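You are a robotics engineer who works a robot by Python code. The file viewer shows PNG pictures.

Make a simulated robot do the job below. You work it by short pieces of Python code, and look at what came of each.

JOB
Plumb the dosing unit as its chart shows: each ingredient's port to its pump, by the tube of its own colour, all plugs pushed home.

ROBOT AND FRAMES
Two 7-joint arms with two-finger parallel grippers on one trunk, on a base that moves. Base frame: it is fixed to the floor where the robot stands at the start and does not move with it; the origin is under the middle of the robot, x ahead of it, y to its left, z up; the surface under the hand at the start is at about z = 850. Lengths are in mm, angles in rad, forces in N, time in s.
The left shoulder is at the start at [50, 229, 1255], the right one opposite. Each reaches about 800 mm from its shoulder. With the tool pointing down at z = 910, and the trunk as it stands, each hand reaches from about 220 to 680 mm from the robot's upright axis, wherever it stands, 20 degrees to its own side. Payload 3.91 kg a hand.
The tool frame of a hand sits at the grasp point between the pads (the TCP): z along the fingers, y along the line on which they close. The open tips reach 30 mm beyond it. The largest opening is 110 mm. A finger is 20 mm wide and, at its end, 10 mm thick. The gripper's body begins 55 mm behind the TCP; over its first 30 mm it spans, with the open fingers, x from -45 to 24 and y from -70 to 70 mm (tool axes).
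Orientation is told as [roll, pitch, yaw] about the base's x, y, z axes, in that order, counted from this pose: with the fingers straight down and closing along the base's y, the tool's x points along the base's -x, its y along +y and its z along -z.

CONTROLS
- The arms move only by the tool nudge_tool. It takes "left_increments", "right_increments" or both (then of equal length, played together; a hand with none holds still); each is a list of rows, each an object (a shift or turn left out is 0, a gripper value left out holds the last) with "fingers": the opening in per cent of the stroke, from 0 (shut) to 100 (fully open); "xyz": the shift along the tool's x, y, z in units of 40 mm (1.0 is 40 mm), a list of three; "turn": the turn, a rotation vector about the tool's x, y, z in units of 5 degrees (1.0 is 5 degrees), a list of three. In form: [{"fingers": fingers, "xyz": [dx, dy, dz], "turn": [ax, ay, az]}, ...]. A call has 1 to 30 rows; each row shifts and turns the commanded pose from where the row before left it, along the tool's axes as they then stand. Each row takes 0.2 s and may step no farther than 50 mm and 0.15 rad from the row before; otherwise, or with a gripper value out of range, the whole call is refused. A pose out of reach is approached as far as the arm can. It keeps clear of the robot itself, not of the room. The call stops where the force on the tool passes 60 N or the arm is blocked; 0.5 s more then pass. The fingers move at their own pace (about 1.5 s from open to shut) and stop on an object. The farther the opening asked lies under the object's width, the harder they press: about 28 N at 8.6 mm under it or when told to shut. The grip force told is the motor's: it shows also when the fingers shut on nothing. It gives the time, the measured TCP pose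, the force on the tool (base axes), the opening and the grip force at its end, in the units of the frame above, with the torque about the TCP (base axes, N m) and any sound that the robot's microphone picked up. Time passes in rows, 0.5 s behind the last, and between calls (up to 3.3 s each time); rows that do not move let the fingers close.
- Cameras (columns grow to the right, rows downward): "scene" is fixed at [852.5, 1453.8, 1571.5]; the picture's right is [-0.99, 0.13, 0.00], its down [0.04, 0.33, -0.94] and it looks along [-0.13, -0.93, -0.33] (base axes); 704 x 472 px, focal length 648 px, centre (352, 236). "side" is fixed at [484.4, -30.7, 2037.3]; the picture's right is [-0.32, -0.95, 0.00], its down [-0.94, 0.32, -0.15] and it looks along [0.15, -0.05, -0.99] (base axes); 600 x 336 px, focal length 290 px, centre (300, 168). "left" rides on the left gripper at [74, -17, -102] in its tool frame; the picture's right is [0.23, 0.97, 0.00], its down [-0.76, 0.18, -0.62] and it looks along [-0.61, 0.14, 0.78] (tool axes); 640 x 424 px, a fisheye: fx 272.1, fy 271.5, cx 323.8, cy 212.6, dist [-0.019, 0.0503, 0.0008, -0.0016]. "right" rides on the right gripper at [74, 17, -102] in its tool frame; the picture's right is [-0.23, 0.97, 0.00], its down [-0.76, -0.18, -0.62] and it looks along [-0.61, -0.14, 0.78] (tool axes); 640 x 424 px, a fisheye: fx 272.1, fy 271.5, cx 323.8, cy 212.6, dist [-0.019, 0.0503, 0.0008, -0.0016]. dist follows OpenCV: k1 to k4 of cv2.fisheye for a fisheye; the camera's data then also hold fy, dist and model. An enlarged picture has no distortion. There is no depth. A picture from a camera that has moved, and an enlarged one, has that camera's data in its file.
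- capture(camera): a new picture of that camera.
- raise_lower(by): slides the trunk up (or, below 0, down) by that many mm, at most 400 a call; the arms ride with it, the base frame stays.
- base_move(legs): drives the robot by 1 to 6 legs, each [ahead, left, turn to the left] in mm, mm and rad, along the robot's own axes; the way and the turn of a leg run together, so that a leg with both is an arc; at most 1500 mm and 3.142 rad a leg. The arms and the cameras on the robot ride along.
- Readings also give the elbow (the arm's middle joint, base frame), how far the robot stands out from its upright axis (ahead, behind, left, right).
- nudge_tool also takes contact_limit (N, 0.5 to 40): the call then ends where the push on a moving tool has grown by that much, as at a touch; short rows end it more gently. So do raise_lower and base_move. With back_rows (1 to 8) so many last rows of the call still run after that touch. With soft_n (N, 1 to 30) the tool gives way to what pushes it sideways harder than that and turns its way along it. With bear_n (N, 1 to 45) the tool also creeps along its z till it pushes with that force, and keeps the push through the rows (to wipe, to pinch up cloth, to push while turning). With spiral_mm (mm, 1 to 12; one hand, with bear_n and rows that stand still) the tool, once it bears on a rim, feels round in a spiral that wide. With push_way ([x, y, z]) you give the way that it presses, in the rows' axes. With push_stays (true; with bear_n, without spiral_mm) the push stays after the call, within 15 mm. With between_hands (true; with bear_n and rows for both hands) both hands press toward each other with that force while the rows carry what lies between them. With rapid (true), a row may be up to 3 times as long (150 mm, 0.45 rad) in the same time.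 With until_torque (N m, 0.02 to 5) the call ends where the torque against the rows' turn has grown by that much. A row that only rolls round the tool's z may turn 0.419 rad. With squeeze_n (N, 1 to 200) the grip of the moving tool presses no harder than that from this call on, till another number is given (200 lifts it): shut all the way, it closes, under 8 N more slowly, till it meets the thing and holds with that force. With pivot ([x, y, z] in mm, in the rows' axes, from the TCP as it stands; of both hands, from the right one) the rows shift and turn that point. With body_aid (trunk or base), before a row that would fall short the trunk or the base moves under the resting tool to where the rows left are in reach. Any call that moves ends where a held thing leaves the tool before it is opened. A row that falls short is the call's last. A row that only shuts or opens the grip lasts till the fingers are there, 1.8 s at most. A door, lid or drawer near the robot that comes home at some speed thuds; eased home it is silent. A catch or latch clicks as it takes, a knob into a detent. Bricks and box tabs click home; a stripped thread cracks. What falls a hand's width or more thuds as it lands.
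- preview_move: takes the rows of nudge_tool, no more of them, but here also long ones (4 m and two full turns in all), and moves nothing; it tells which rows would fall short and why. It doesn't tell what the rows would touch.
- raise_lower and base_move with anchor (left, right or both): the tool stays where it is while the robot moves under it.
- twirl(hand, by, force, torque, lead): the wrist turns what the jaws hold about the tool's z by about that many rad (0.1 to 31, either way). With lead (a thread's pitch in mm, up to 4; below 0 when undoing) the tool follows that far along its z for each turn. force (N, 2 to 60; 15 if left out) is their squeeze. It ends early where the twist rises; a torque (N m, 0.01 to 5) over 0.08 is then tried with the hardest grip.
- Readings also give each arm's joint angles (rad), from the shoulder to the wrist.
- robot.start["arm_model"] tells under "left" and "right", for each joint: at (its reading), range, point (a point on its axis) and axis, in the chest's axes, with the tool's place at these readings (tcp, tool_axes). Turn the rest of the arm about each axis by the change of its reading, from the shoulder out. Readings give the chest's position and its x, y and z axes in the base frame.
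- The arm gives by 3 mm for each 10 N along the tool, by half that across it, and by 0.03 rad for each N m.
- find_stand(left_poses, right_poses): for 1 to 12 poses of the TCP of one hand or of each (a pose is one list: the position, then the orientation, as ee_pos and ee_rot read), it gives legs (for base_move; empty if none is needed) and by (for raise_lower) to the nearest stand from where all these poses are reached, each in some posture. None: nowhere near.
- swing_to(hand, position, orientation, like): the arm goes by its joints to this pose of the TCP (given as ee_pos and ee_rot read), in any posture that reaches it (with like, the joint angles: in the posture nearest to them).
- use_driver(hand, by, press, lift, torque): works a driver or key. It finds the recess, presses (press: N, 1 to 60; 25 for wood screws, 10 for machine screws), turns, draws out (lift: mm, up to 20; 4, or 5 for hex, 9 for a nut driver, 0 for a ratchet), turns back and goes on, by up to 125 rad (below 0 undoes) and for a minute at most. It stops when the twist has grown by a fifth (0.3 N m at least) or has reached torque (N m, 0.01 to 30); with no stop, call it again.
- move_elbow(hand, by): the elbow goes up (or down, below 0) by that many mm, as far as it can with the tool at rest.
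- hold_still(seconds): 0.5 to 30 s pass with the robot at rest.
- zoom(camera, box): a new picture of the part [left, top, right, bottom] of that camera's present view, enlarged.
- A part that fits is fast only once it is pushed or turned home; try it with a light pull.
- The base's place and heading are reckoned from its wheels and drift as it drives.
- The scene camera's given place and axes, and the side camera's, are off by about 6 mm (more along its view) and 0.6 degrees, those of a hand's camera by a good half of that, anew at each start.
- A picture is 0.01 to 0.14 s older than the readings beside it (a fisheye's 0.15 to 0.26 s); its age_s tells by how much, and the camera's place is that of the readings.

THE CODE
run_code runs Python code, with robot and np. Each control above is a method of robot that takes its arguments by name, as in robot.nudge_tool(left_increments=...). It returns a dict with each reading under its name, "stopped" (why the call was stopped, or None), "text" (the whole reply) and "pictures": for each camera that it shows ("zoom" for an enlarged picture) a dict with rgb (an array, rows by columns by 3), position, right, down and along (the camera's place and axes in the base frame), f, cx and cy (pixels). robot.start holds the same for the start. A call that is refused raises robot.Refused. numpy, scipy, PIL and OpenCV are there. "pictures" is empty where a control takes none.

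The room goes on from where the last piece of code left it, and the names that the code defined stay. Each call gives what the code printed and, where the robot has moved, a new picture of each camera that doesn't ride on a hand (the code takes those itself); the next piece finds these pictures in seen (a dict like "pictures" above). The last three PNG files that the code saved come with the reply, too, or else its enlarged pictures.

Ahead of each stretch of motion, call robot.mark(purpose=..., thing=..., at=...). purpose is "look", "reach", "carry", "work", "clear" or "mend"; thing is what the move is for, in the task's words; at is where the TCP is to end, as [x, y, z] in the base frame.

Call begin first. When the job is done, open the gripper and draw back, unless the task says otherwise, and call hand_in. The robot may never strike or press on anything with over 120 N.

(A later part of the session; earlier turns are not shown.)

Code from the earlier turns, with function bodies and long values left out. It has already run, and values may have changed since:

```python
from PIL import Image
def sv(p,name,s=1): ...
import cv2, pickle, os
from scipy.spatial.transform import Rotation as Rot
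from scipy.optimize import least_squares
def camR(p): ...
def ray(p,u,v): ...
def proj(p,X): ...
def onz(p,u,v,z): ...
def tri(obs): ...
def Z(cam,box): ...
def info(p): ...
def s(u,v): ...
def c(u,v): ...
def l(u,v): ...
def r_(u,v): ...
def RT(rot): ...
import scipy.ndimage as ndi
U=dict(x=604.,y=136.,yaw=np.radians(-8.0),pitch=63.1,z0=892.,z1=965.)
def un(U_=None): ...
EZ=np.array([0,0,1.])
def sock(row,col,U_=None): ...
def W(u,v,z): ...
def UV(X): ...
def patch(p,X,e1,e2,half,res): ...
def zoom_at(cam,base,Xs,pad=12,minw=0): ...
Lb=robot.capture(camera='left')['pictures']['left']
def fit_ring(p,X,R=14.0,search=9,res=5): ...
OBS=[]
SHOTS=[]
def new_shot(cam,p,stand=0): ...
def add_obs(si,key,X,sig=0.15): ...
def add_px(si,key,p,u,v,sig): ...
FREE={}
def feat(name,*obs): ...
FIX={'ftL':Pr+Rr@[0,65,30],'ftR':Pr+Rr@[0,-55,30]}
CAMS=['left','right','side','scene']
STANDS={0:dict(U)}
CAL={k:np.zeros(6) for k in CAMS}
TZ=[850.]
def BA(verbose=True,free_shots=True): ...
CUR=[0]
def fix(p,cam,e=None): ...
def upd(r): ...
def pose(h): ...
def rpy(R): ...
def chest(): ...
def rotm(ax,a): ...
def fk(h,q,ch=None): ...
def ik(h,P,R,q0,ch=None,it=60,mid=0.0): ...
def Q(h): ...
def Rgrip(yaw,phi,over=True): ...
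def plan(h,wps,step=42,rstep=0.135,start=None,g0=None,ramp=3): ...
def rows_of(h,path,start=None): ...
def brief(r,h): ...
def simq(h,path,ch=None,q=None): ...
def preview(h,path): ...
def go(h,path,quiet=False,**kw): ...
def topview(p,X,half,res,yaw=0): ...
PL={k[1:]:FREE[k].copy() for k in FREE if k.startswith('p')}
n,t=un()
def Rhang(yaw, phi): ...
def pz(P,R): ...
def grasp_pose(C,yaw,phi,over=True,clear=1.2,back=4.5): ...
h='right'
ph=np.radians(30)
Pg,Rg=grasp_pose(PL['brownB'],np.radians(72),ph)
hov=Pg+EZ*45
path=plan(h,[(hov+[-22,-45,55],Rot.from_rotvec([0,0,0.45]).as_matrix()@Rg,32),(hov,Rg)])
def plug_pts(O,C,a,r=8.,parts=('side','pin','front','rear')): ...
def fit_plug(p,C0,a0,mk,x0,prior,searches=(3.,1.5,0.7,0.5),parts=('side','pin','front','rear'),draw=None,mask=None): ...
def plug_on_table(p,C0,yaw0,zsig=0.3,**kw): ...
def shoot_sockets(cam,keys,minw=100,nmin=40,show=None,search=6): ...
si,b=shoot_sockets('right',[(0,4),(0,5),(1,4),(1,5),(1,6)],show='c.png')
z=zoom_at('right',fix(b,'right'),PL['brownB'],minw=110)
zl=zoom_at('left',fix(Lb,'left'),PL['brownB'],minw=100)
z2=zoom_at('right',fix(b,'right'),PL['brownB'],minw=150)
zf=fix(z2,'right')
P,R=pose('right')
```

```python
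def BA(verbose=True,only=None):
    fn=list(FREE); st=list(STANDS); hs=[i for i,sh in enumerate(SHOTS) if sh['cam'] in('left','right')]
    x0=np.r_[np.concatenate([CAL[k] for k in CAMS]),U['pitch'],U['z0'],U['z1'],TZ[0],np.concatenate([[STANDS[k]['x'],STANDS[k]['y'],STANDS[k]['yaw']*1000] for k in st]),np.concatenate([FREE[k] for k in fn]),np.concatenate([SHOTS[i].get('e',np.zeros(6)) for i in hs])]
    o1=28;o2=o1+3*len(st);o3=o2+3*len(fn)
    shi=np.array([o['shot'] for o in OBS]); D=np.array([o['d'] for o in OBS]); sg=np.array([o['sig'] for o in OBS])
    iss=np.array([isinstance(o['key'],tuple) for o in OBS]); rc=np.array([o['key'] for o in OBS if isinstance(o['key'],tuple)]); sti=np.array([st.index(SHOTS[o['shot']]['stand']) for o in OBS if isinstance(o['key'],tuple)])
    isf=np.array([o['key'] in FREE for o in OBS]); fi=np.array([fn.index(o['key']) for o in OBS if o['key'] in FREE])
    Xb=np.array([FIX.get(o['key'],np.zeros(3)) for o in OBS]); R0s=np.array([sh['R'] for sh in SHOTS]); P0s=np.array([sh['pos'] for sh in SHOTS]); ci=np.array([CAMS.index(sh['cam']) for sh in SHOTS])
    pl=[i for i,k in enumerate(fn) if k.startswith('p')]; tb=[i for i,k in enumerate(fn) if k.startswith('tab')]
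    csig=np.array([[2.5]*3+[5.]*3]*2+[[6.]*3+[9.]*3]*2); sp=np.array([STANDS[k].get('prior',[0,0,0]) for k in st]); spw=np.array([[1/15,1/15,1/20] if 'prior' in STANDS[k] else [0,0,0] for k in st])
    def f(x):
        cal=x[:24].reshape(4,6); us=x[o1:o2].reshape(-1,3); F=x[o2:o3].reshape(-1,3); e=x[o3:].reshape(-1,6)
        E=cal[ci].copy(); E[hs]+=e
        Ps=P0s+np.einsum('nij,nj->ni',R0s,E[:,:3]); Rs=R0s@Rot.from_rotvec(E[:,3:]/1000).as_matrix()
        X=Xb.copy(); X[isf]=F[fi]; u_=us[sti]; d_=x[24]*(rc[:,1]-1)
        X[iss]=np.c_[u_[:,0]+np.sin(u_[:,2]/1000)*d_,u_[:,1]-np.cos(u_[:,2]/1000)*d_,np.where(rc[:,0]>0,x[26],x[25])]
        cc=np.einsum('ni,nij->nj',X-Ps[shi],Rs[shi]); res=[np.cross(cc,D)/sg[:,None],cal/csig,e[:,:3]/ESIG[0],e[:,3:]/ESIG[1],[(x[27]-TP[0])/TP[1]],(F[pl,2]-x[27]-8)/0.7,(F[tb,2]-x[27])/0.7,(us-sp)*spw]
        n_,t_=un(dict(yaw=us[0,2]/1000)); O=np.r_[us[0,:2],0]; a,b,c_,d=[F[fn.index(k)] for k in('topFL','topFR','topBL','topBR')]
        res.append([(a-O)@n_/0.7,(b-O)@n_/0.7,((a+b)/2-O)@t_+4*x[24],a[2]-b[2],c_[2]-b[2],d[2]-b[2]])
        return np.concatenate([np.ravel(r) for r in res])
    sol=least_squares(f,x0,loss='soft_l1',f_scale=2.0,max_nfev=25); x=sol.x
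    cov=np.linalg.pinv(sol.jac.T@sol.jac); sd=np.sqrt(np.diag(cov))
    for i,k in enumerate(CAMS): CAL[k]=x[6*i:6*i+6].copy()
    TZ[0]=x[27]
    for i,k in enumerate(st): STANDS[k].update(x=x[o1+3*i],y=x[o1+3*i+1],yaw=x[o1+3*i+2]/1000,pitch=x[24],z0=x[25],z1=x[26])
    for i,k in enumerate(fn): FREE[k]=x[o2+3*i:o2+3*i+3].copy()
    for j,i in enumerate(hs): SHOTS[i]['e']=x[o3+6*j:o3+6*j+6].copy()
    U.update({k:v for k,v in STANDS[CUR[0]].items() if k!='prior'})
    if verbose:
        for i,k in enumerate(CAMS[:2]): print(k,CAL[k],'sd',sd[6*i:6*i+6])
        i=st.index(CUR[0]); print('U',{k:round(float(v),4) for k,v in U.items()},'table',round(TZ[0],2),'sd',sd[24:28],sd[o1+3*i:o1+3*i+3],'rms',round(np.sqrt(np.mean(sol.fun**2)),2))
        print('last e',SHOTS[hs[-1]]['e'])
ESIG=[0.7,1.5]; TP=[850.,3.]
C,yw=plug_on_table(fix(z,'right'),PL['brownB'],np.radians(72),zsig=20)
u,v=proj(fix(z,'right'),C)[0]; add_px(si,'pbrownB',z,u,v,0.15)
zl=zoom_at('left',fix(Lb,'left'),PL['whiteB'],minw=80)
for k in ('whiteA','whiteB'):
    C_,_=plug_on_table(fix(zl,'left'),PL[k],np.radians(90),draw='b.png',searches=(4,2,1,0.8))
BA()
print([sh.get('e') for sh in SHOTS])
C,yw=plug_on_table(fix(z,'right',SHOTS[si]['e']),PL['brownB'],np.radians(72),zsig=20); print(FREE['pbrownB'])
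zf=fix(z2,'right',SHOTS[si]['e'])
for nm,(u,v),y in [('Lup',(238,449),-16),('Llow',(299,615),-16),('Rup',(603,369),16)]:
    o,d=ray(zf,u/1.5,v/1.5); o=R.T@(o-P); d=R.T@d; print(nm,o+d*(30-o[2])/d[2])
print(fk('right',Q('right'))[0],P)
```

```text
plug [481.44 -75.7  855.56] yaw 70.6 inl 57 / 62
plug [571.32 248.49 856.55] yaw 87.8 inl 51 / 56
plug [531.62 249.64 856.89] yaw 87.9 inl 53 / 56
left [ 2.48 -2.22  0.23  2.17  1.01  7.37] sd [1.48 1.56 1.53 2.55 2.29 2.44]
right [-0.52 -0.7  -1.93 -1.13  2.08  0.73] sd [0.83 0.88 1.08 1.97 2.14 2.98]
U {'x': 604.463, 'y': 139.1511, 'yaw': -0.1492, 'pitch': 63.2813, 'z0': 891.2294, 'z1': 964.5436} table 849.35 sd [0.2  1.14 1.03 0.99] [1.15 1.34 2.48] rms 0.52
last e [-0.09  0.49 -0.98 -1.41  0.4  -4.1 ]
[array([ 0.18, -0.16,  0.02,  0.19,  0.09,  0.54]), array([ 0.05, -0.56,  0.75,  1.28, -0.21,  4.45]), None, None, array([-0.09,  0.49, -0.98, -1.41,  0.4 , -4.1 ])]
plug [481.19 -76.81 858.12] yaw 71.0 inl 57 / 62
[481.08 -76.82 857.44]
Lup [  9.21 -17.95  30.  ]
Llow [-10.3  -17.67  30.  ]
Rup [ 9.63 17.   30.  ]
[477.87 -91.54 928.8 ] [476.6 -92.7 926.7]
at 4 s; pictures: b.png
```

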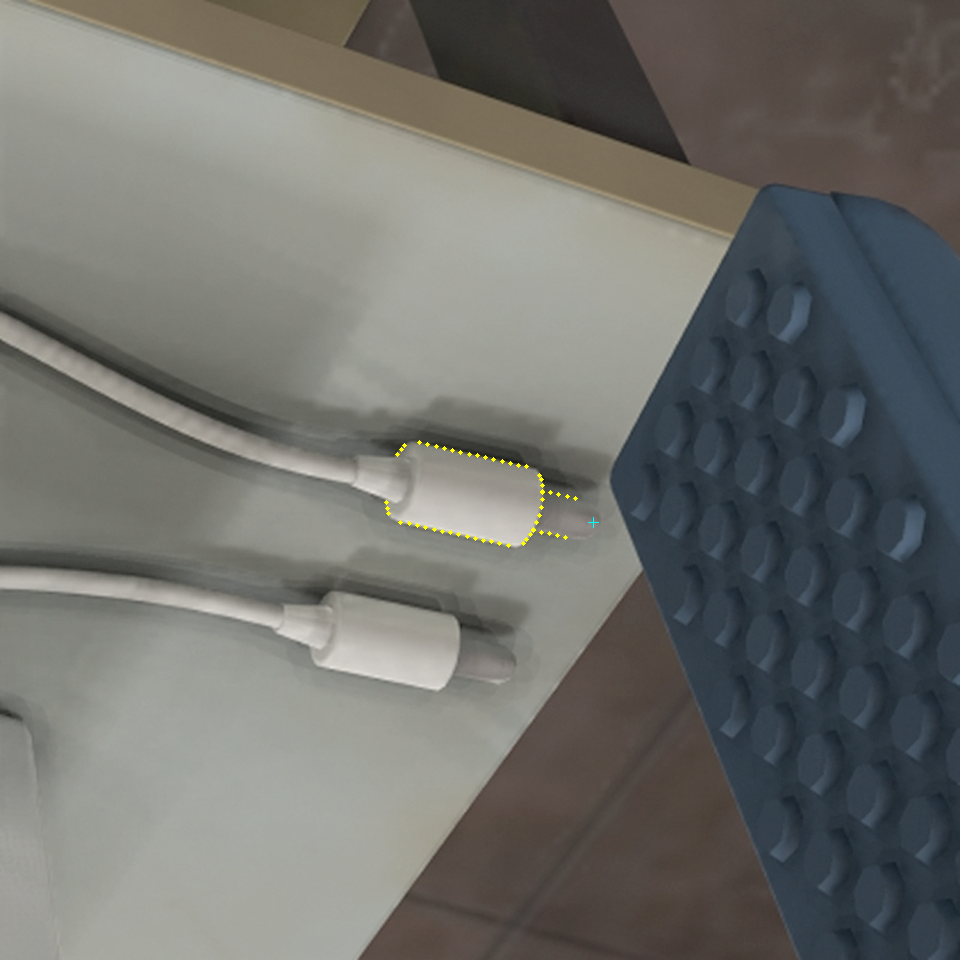

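```python
def line(h,P1,R1=None,g=None,step=14,rstep=0.05): return plan(h,[(P1,R1,g)],step=step,rstep=rstep,ramp=2)
def grip(h,gap,**kw):
    r=upd(robot.nudge_tool(**{h+'_increments':[dict(fingers=float(gap/1.1))]},**kw)); brief(r,h); return r
MOUNT={'right':[],'left':[]}
def toolcam(h,p):
    """picture with its camera data in the tool's frame (mean mount of all samples so far)"""
    P,R=pose(h); smp=(R.T@(np.array(p['position'])-P),R.T@camR(p))
    if not MOUNT[h] or np.abs(MOUNT[h][-1][0]-smp[0]).max()>1e-6: MOUNT[h].append(smp)
    pos=np.array([74,17 if h=='right' else -17,-102.]); pos=(pos*3+sum(m[0] for m in MOUNT[h]))/(3+len(MOUNT[h]))
    Rm=Rot.from_matrix([m[1] for m in MOUNT[h]]).mean().as_matrix()
    q=dict(p); q['position']=pos; q['right'],q['down'],q['along']=Rm.T
    return fix(q,h)
INH={}
def in_hand(h,C0,a0,draw='a.png',psig=0.02,dsig=1.0):
    b=robot.capture(camera=h)['pictures'][h]; bt=toolcam(h,b)
    z=zoom_at(h,bt,np.array([C0-22*a0,C0+32*a0]),pad=8,minw=110); zt=toolcam(h,z)
    up=np.cross(a0,[0,1.,0]); up/=np.linalg.norm(up)
    def mk(x):
        a=a0+up*x[3]/50+np.array([0,1.,0])*x[4]/50; return C0+a0*x[0]+np.array([0,1.,0])*x[1]+up*x[2],a/np.linalg.norm(a),8.
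    x,C,a,ni,nt=fit_plug(zt,C0,a0,mk,np.zeros(5),lambda x:[x[0]/4,x[1]/0.7,x[2]/dsig,x[3]/50/psig,x[4]/50/0.02],draw=draw,mask=lambda P,L:L!=0 or (P-C0)@a0>8)
    print('in hand',C,a,'d(ax,lat,up)',x[:3],'pitch,yaw deg',np.degrees(x[3:]/50),'inl',ni,'/',nt); INH[h]=(C,a); return C,a
h='right'
C=FREE['pbrownB']; yw=np.radians(71)
Pg,Rg=grasp_pose(C,yw,ph)
r=go(h,line(h,Pg,Rg),contact_limit=5)
r=grip(h,0)
P,R=pose(h); a=np.array([np.cos(yw),np.sin(yw),0]); C0=R.T@(np.r_[C[:2],TZ[0]+8]-P); a0=R.T@a; C0[1]=0; a0[1]=0; a0/=np.linalg.norm(a0); print(C0,a0)
in_hand(h,C0,a0)
sv(zoom_at('left',fix(Lb,'left'),PL['brownB'],minw=80),'b.png',1.5)
```

```text
t 6.1 stop None pos [474.2, -92.1, 881.3] rot [0.0, 0.523, -1.905] F [-0.9, 0.4, 0.0] gap 31.9 grip 0.1 
  q [0.857, 0.661, -1.255, 1.628, -1.93, 0.963, -0.4] elbow [248.0, -405.8, 1092.8] chest [0.4, 1.2, 1255.9]
  > right joints allow a turn about the tool's z of: [4.014, -2.618]
  err [-1.95 -0.94 -0.23] [-0.6  0.2 -2.6]
 t 6.9 stop None pos [474.1, -92.0, 881.1] rot [0.0, 0.523, -1.905] F [0.1, -0.2, 0.1] gap 14.3 grip 28.3 
  q [0.857, 0.661, -1.255, 1.628, -1.932, 0.963, -0.4] elbow [248.0, -405.8, 1092.8] chest [0.4, 1.2, 1255.9]
  > right joints allow a turn about the tool's z of: [4.014, -2.618]
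[ 2.54  0.   28.88] [0.87 0.   0.5 ]
in hand [ 3.62 -0.4  24.51] [ 0.87 -0.01  0.49] d(ax,lat,up) [-1.25 -0.4  -4.33] pitch,yaw deg [-0.32 -0.37] inl 34 / 62
at 7 s; pictures: scene, side, a.png, b.png
```

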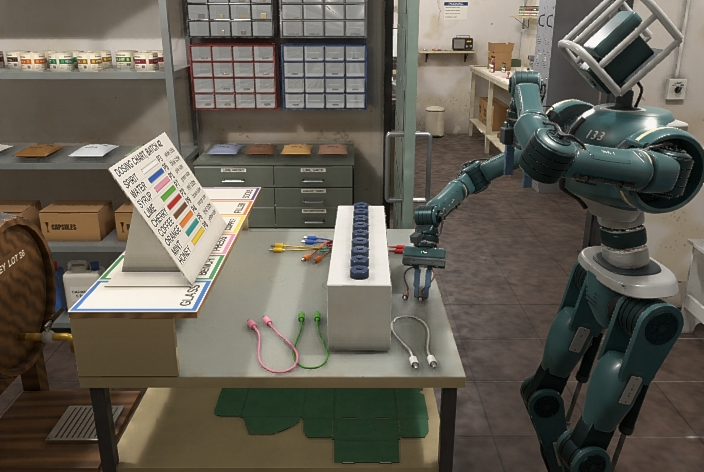

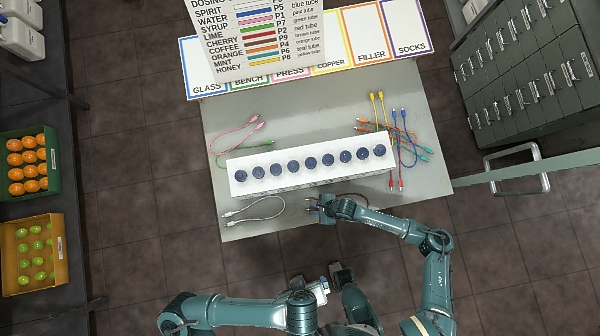

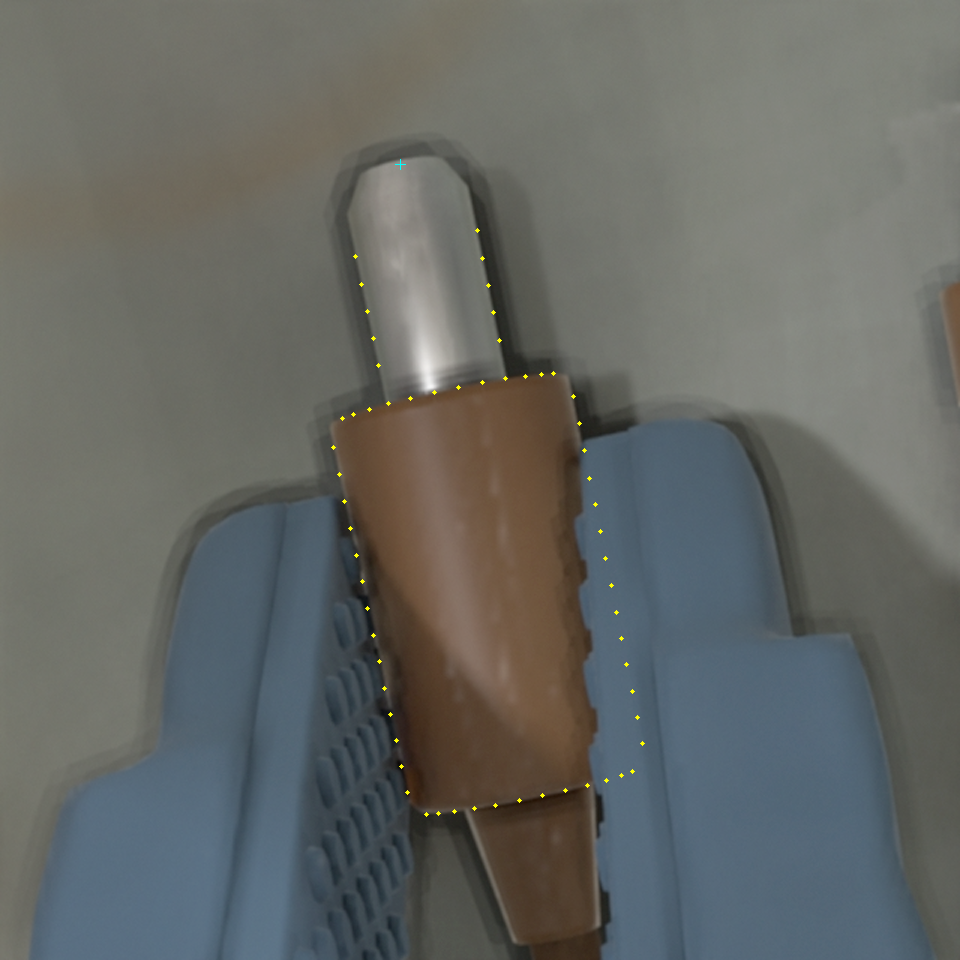

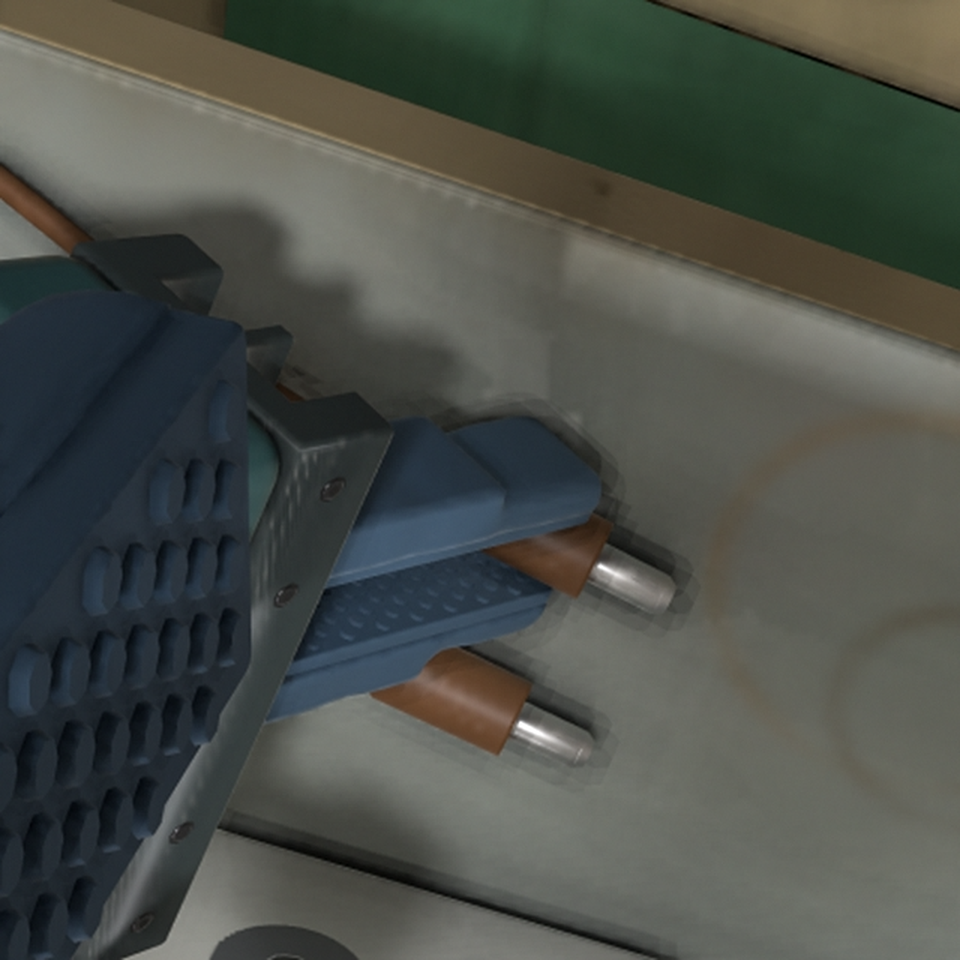

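```python
b2=robot.capture(camera='right')['pictures']['right']
P,R=pose('right'); Cw=P+R@INH['right'][0]
zg=zoom_at('right',fix(b2,'right'),Cw+a*5,minw=115); print(info(zg),info(z))
for nm,pic,C_ in(('hover',z,FREE['pbrownB']),('grip',zg,Cw)):
    pf=fix(pic,'right')
    for parts in (('side',),('pin',),('front','rear')):
        if nm=='grip' and parts==('side',): continue
        mk=lambda x:(x[:3],np.array([np.cos(x[3]/50),np.sin(x[3]/50),0]),8.)
        x,C,a_,ni,nt=fit_plug(pf,C_,None,mk,[*C_,yw*50],lambda x:np.r_[(x[:3]-C_)/[3,3,30],(x[3]-yw*50)/2],parts=parts,searches=(1.5,0.8,0.5,0.5))
        print(nm,parts,C,'height',pf['position'][2]-C[2],ni,nt)
zl=fix(zoom_at('left',fix(Lb,'left'),PL['brownB'],minw=80),'left')
for k in('brownA','brownB'):
    plug_on_table(zl,FREE['p'+k],yw,draw='b.png',parts=('pin','front'),searches=(3,1.5,1,0.8))
sv(Z('scene',[395,265,445,315]),'a.png',1.5)
```

```text
({'position': array([ 495.2,  -84. , 1006. ]), 'right': array([ 0.86, -0.5 , -0.11]), 'down': array([-0.49, -0.86,  0.16]), 'along': array([-0.18, -0.08, -0.98]), 'f': 1412.9, 'cx': 344.6, 'cy': 584.7, 'age_s': 0.225}, (640, 640, 3)) ({'position': array([ 498.4,  -86.7, 1051.7]), 'right': array([ 0.87, -0.48, -0.12]), 'down': array([-0.47, -0.87,  0.16]), 'along': array([-0.18, -0.08, -0.98]), 'f': 1495.3, 'cx': 294.7, 'cy': 547.4, 'age_s': 0.229}, (640, 640, 3))
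hover ('side',) [481.26 -76.54 855.5 ] height 198.04303307709108 28 28
hover ('pin',) [481.49 -76.93 860.31] height 193.23703038557267 10 10
hover ('front', 'rear') [481.29 -76.32 858.53] height 195.01604627934137 24 24
grip ('pin',) [478.98 -77.41 861.78] height 146.06059505706673 10 10
grip ('front', 'rear') [478.38 -76.4  862.91] height 144.92863752493327 17 24
plug [518.72 -90.23 857.35] yaw 71.0 inl 19 / 22
plug [480.41 -77.11 857.37] yaw 70.4 inl 22 / 22
at 7 s; pictures: b.png, a.png
```

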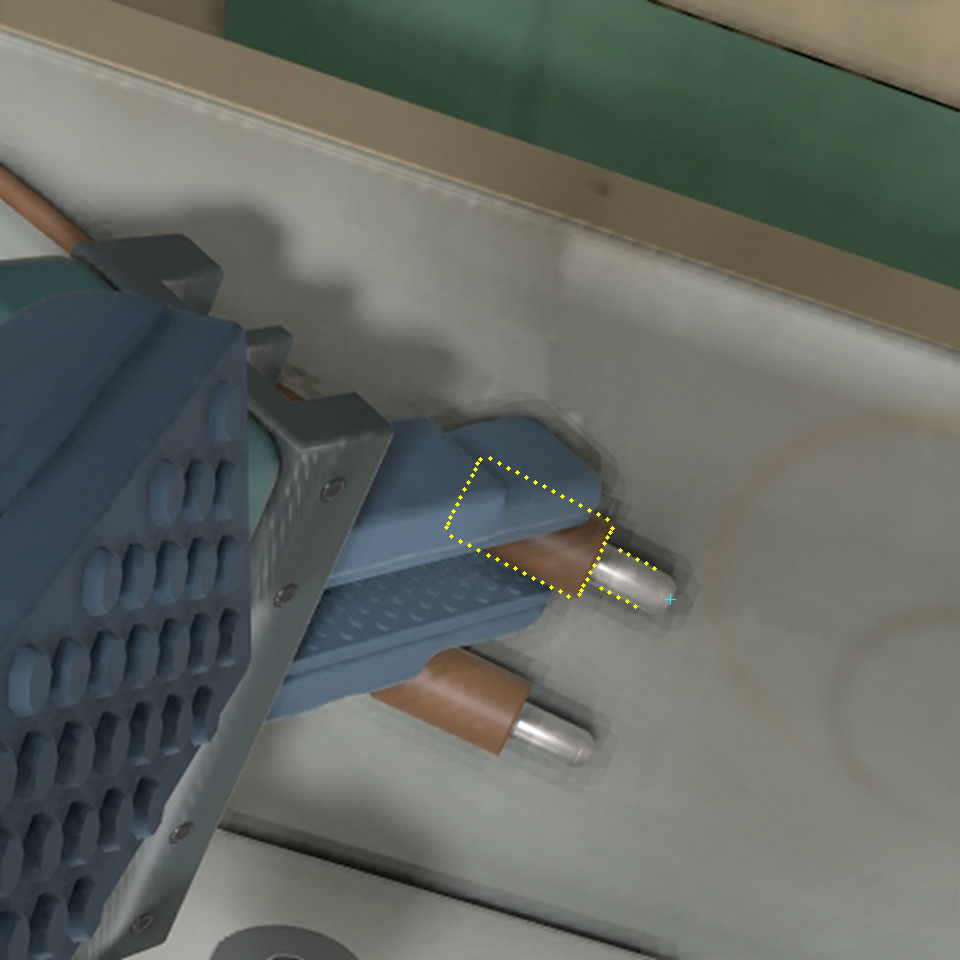

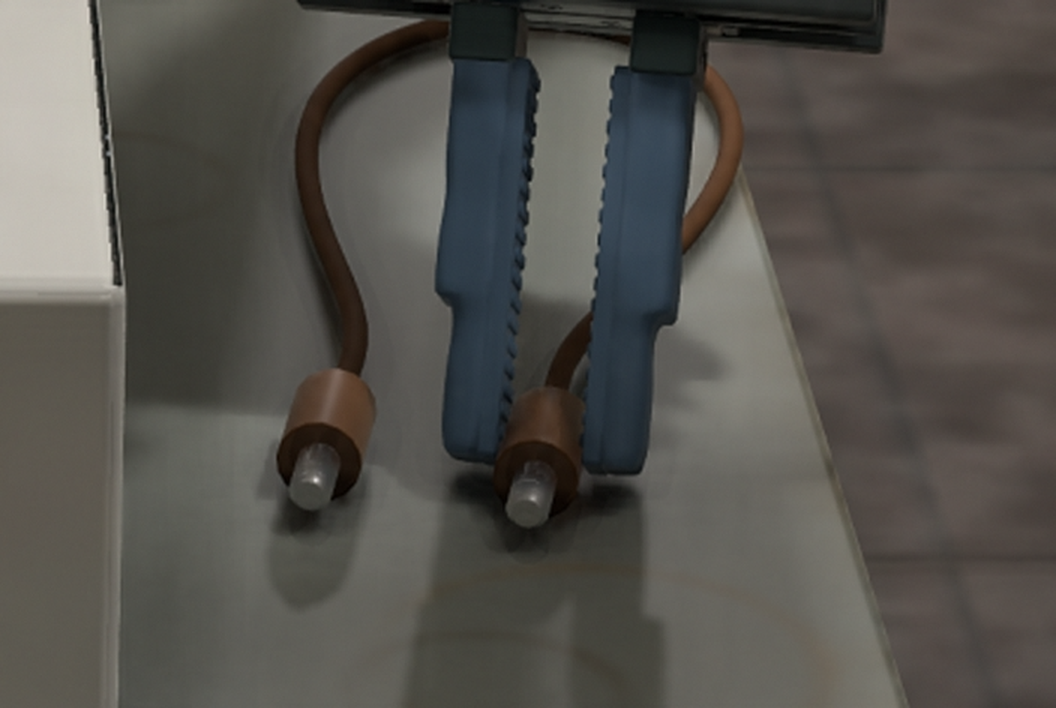

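```python
zg2=zoom_at('right',fix(b2,'right'),Cw+a*10+np.array([15,-5,0]),minw=170)
A=topview(fix(z2,'right'),FREE['pbrownB']+np.array([14,0,0]),42,10,yw); B=topview(fix(zg2,'right'),FREE['pbrownB']+np.array([14,0,0]),42,10,yw)
o=np.hstack([A,B]).copy(); o=(255*(o/255.)**0.7).astype(np.uint8)
for k in range(20,841,100):
    cv2.line(o,(0,k),(1681,k),(0,255,255),1); cv2.line(o,(k,0),(k,840),(0,255,255),1); cv2.line(o,(k+841,0),(k+841,840),(0,255,255),1)
Image.fromarray(o).save('a.png'); print(info(zg2))
```

```text
({'position': array([ 495.2,  -84. , 1006. ]), 'right': array([ 0.86, -0.5 , -0.11]), 'down': array([-0.49, -0.86,  0.16]), 'along': array([-0.18, -0.08, -0.98]), 'f': 877.6, 'cx': 230.7, 'cy': 563.3, 'age_s': 0.225}, (640, 640, 3))
at 7 s; pictures: a.png
```

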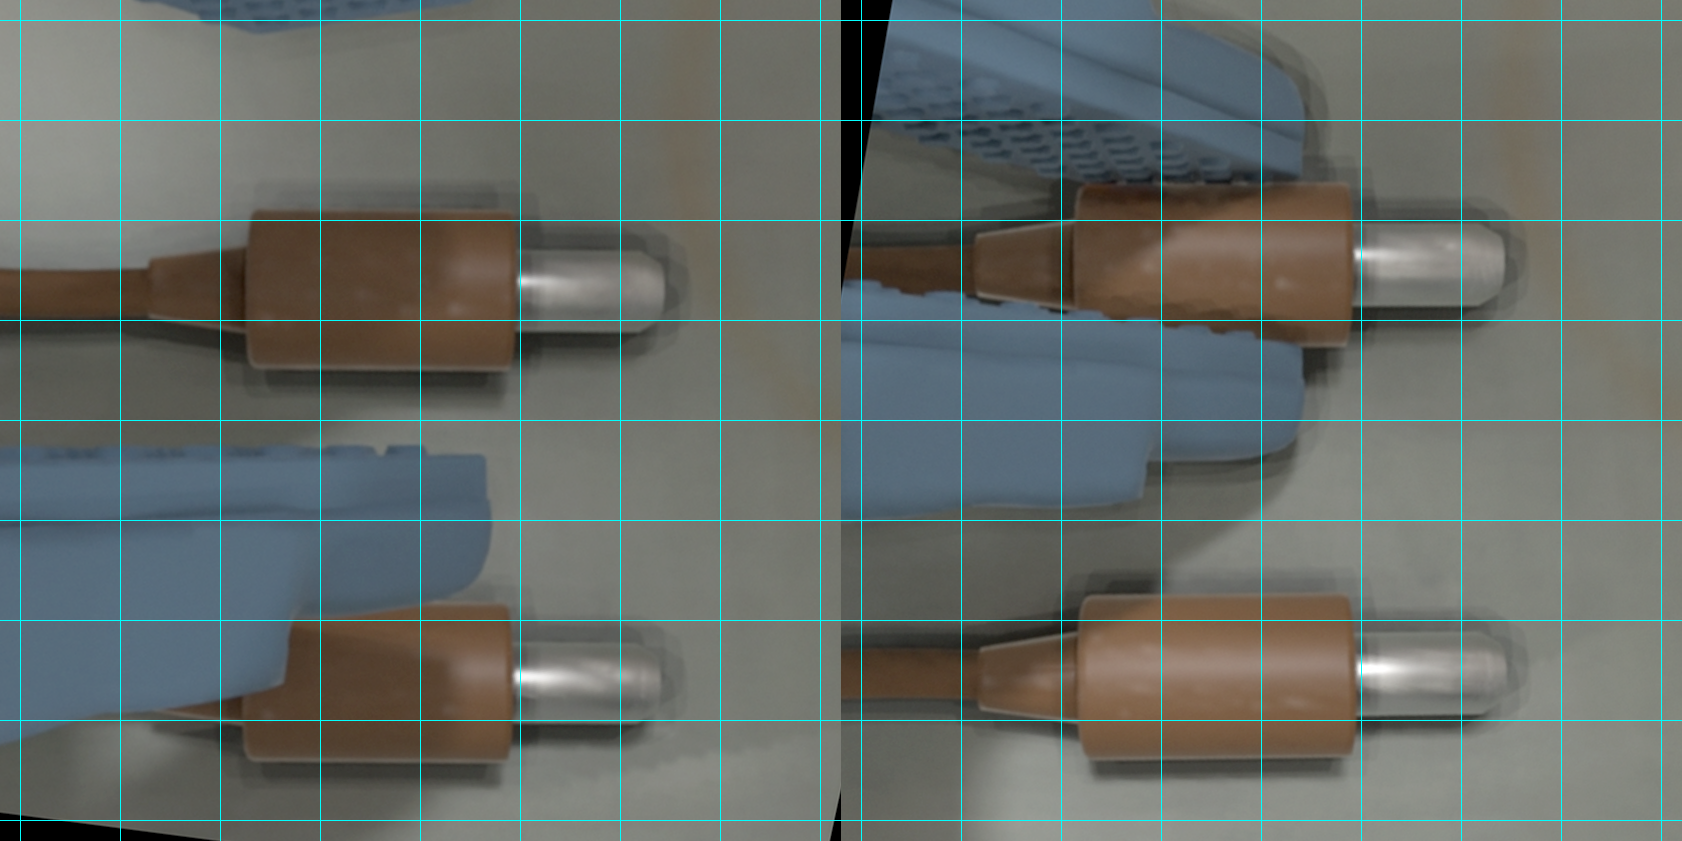

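```python
OBS[:]=[o for o in OBS if o['shot']!=si]; SHOTS[si]['e']=np.zeros(6)
BA(verbose=False)
si,b2=shoot_sockets('right',[(0,4),(0,5),(0,6),(1,4),(1,5),(1,6)],show='c.png')
C,_=plug_on_table(fix(zg2,'right'),FREE['pbrownA'],yw,zsig=20,draw='b.png')
u,v=proj(fix(zg2,'right'),C)[0]; add_px(si,'pbrownA',zg2,u,v,0.15)
BA()
print([sh.get('e') for sh in SHOTS])
C,_=plug_on_table(fix(zg2,'right',SHOTS[si]['e']),FREE['pbrownA'],yw,zsig=20)
P,R=pose(h); C0=R.T@(np.r_[FREE['pbrownB'][:2],TZ[0]+8]-P); C0[1]=0; print(C0)
in_hand(h,C0,a0)
```

```text
right (0, 4) [-2.65  0.34] 14.48 72 
right (0, 5) [-1.49  0.3 ] 14.47 72 
right (0, 6) [-0.37  0.24] 14.46 54 
plug [517.16 -88.79 858.64] yaw 71.4 inl 62 / 62
left [ 1.57 -2.41  1.1   2.35  2.55  5.45] sd [1.43 1.56 1.52 2.58 2.32 2.42]
right [ 0.44 -0.62 -0.13  1.08  2.72  3.52] sd [0.82 0.88 1.04 2.25 2.32 2.35]
U {'x': 603.3933, 'y': 138.9374, 'yaw': -0.1465, 'pitch': 63.0701, 'z0': 891.7207, 'z1': 964.8113} table 850.0 sd [0.19 1.11 1.03 0.99] [1.15 1.28 2.53] rms 0.4
last e [ 0.13 -0.04  0.4   0.16 -0.24  0.13]
[array([ 0.12, -0.17,  0.08,  0.21,  0.22,  0.43]), array([-0.1 , -0.01, -0.41, -0.06,  0.48,  0.17]), None, None, array([ 0.,  0., -0.,  0., -0., -0.]), array([ 0.13, -0.04,  0.4 ,  0.16, -0.24,  0.13])]
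plug [518.12 -89.92 857.95] yaw 71.4 inl 62 / 62
[ 2.02  0.   27.83]
in hand [ 2.47  0.46 26.08] [ 0.87 -0.    0.49] d(ax,lat,up) [-0.48  0.46 -1.75] pitch,yaw deg [-0.32 -0.19] inl 35 / 62
at 7 s; pictures: c.png, b.png, a.png
```

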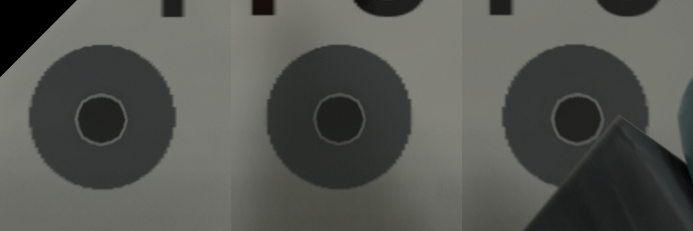

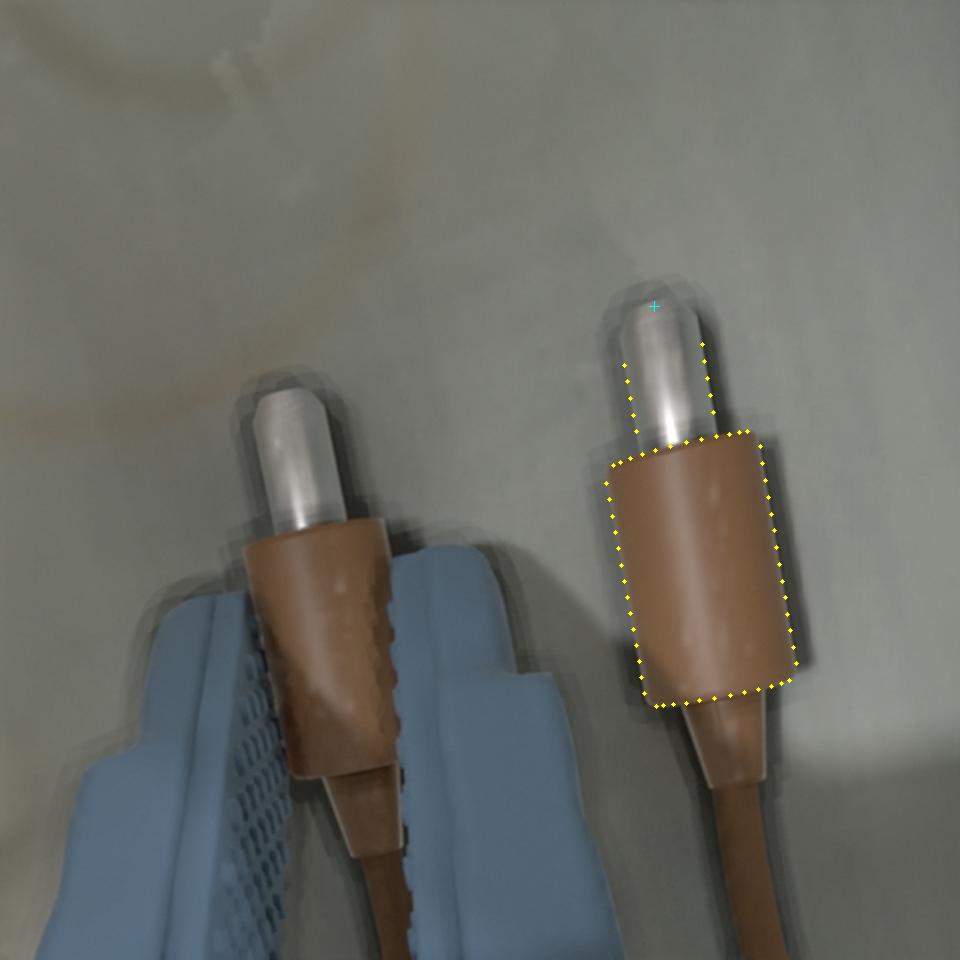

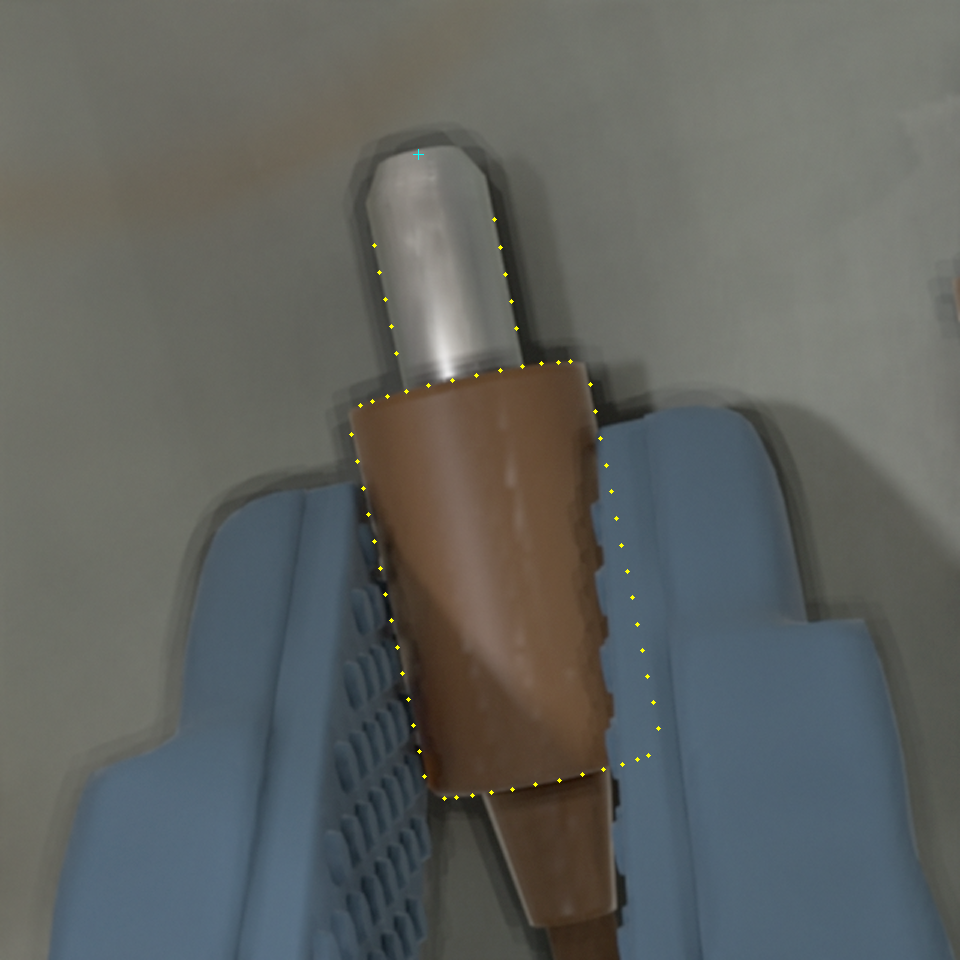

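```python
src='''
def plug_pts(O,C,a,r=8.,parts=('side','pin','front','rear')):
    d=O-C; sa=d@a; d=d-a*sa; D=np.linalg.norm(d); e1=d/D; e2=np.cross(a,e1); P=[];N=[];L=[]
    for sg in (1,-1):
        if 'side' in parts:
            for s_ in np.linspace(-11.5,11.5,14):
                nn=r/D*e1+sg*np.sqrt(1-(r/D)**2)*e2; P.append(C+s_*a+r*nn); N.append(nn); L.append(0)
        if 'pin' in parts:
            for s_ in np.linspace(16,23,5):
                nn=4/D*e1+sg*np.sqrt(1-(4/D)**2)*e2; P.append(C+s_*a+4.04*nn); N.append(nn); L.append(1)
    for nm,sg,lab in (('front',1,2),('rear',-1,3)):
        if nm not in parts: continue
        vis=sg*sa>13
        for th in np.linspace(-1.1,1.1,12):
            if vis and abs(th)<0.62: continue
            rad=(-1 if vis else 1)*np.cos(th)*e1+np.sin(th)*e2; P.append(C+sg*13.06*a+(r-0.3)*rad); N.append(sg*a); L.append(lab)
    return np.array(P),np.array(N),np.array(L)
'''
exec(src)
in_hand(h,C0,a0,draw=None)
def settle(sec=0.5): return upd(robot.hold_still(seconds=sec))
d=np.radians; Y=U['yaw']
P,R=pose(h)
path=plan(h,[(P+[-3,-14,90],R),(np.array([455,-185,1170.]),Rgrip(d(48),d(48))),(W(-85,-430,1385),Rgrip(d(15),d(68))),(W(-125,-495,1385),Rgrip(d(0),d(68)))],step=38)
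preview(h,path)
for o in simq(h,path)[::3]: print(o[0],round(o[1],1),o[3][3])
```

```text
in hand [ 1.73  0.29 27.44] [ 0.87 -0.    0.49] d(ax,lat,up) [-0.45  0.29 -0.2 ] pitch,yaw deg [-0.58 -0.19] inl 33 / 62
preview 19 rows: every row is in reach
[ 0.89  0.69 -1.28  1.66 -1.91  0.96 -0.38] 0.0 [ 250.11 -409.53 1102.42]
[ 1.07  0.83 -1.27  1.86 -1.79  1.05 -0.25] 0.0 [ 249.82 -442.84 1153.65]
[ 1.17  1.07 -1.16  2.1  -1.71  0.99 -0.01] 0.0 [ 205.54 -490.69 1198.56]
[ 1.3   1.25 -1.03  2.2  -1.64  0.99  0.2 ] 0.0 [ 162.85 -516.6  1235.43]
[ 1.53  1.27 -0.94  2.19 -1.66  1.13  0.44] 0.0 [ 158.98 -518.7  1263.39]
[ 1.73  1.3  -0.96  2.17 -1.83  1.24  0.69] 0.0 [ 145.52 -522.26 1282.63]
[ 1.81  1.46 -0.95  2.29 -1.85  1.39  0.82] 0.0 [  95.86 -534.18 1279.  ]
at 7 s; pictures: scene, side, 118_zoom.png
```

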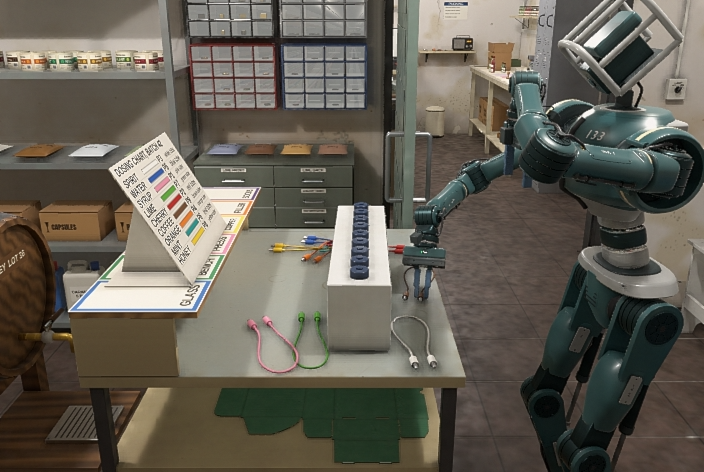

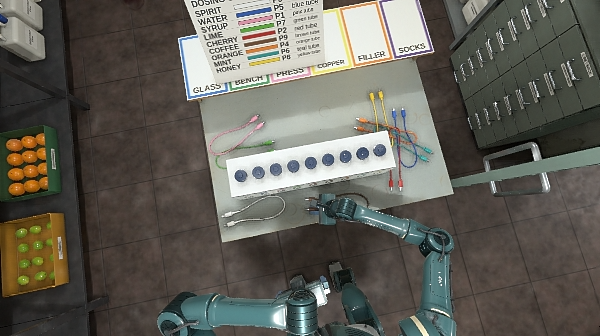

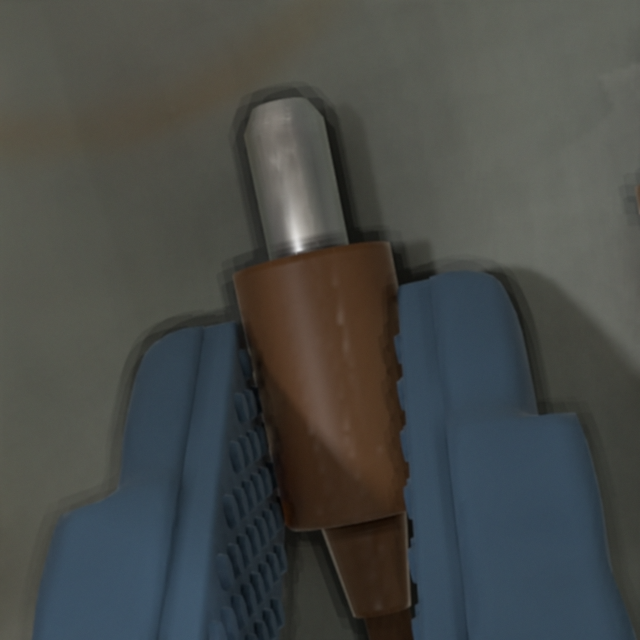

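```python
path=plan(h,[(P+[-3,-14,90],R),(np.array([470,-150,1170.]),Rgrip(d(50),d(48))),(np.array([465,-200,1375.]),Rgrip(d(28),d(68))),(W(-115,-495,1385),Rgrip(d(0),d(68)))],step=30,ramp=4)
print(len(path))
robot.mark(purpose='carry',thing='brown tube plug to pump P9',at=[float(v) for v in sock(0,9)-n*25+EZ*23])
r=go(h,path); settle()
sv(Z('scene',[300,0,560,330]),'a.png',2)
sv(robot.capture(camera='left')['pictures']['left'],'b.png',1.5)
```

```text
25
 t 12.4 stop None pos [416.5, -331.9, 1386.4] rot [0.008, 1.19, -3.135] F [-0.2, -0.7, 0.5] gap 14.3 grip 28.2 
  q [1.471, 1.374, -0.59, 2.267, -1.915, 1.468, 0.798] elbow [122.0, -530.8, 1266.8] chest [1.4, 0.3, 1256.8]
  > right joints allow a turn about the tool's z of: [2.443, -3.84]
  err [-0.87  2.07  1.4 ] [-3.  -3.2 -0.8]
at 14 s; pictures: scene, side, a.png, b.png
```

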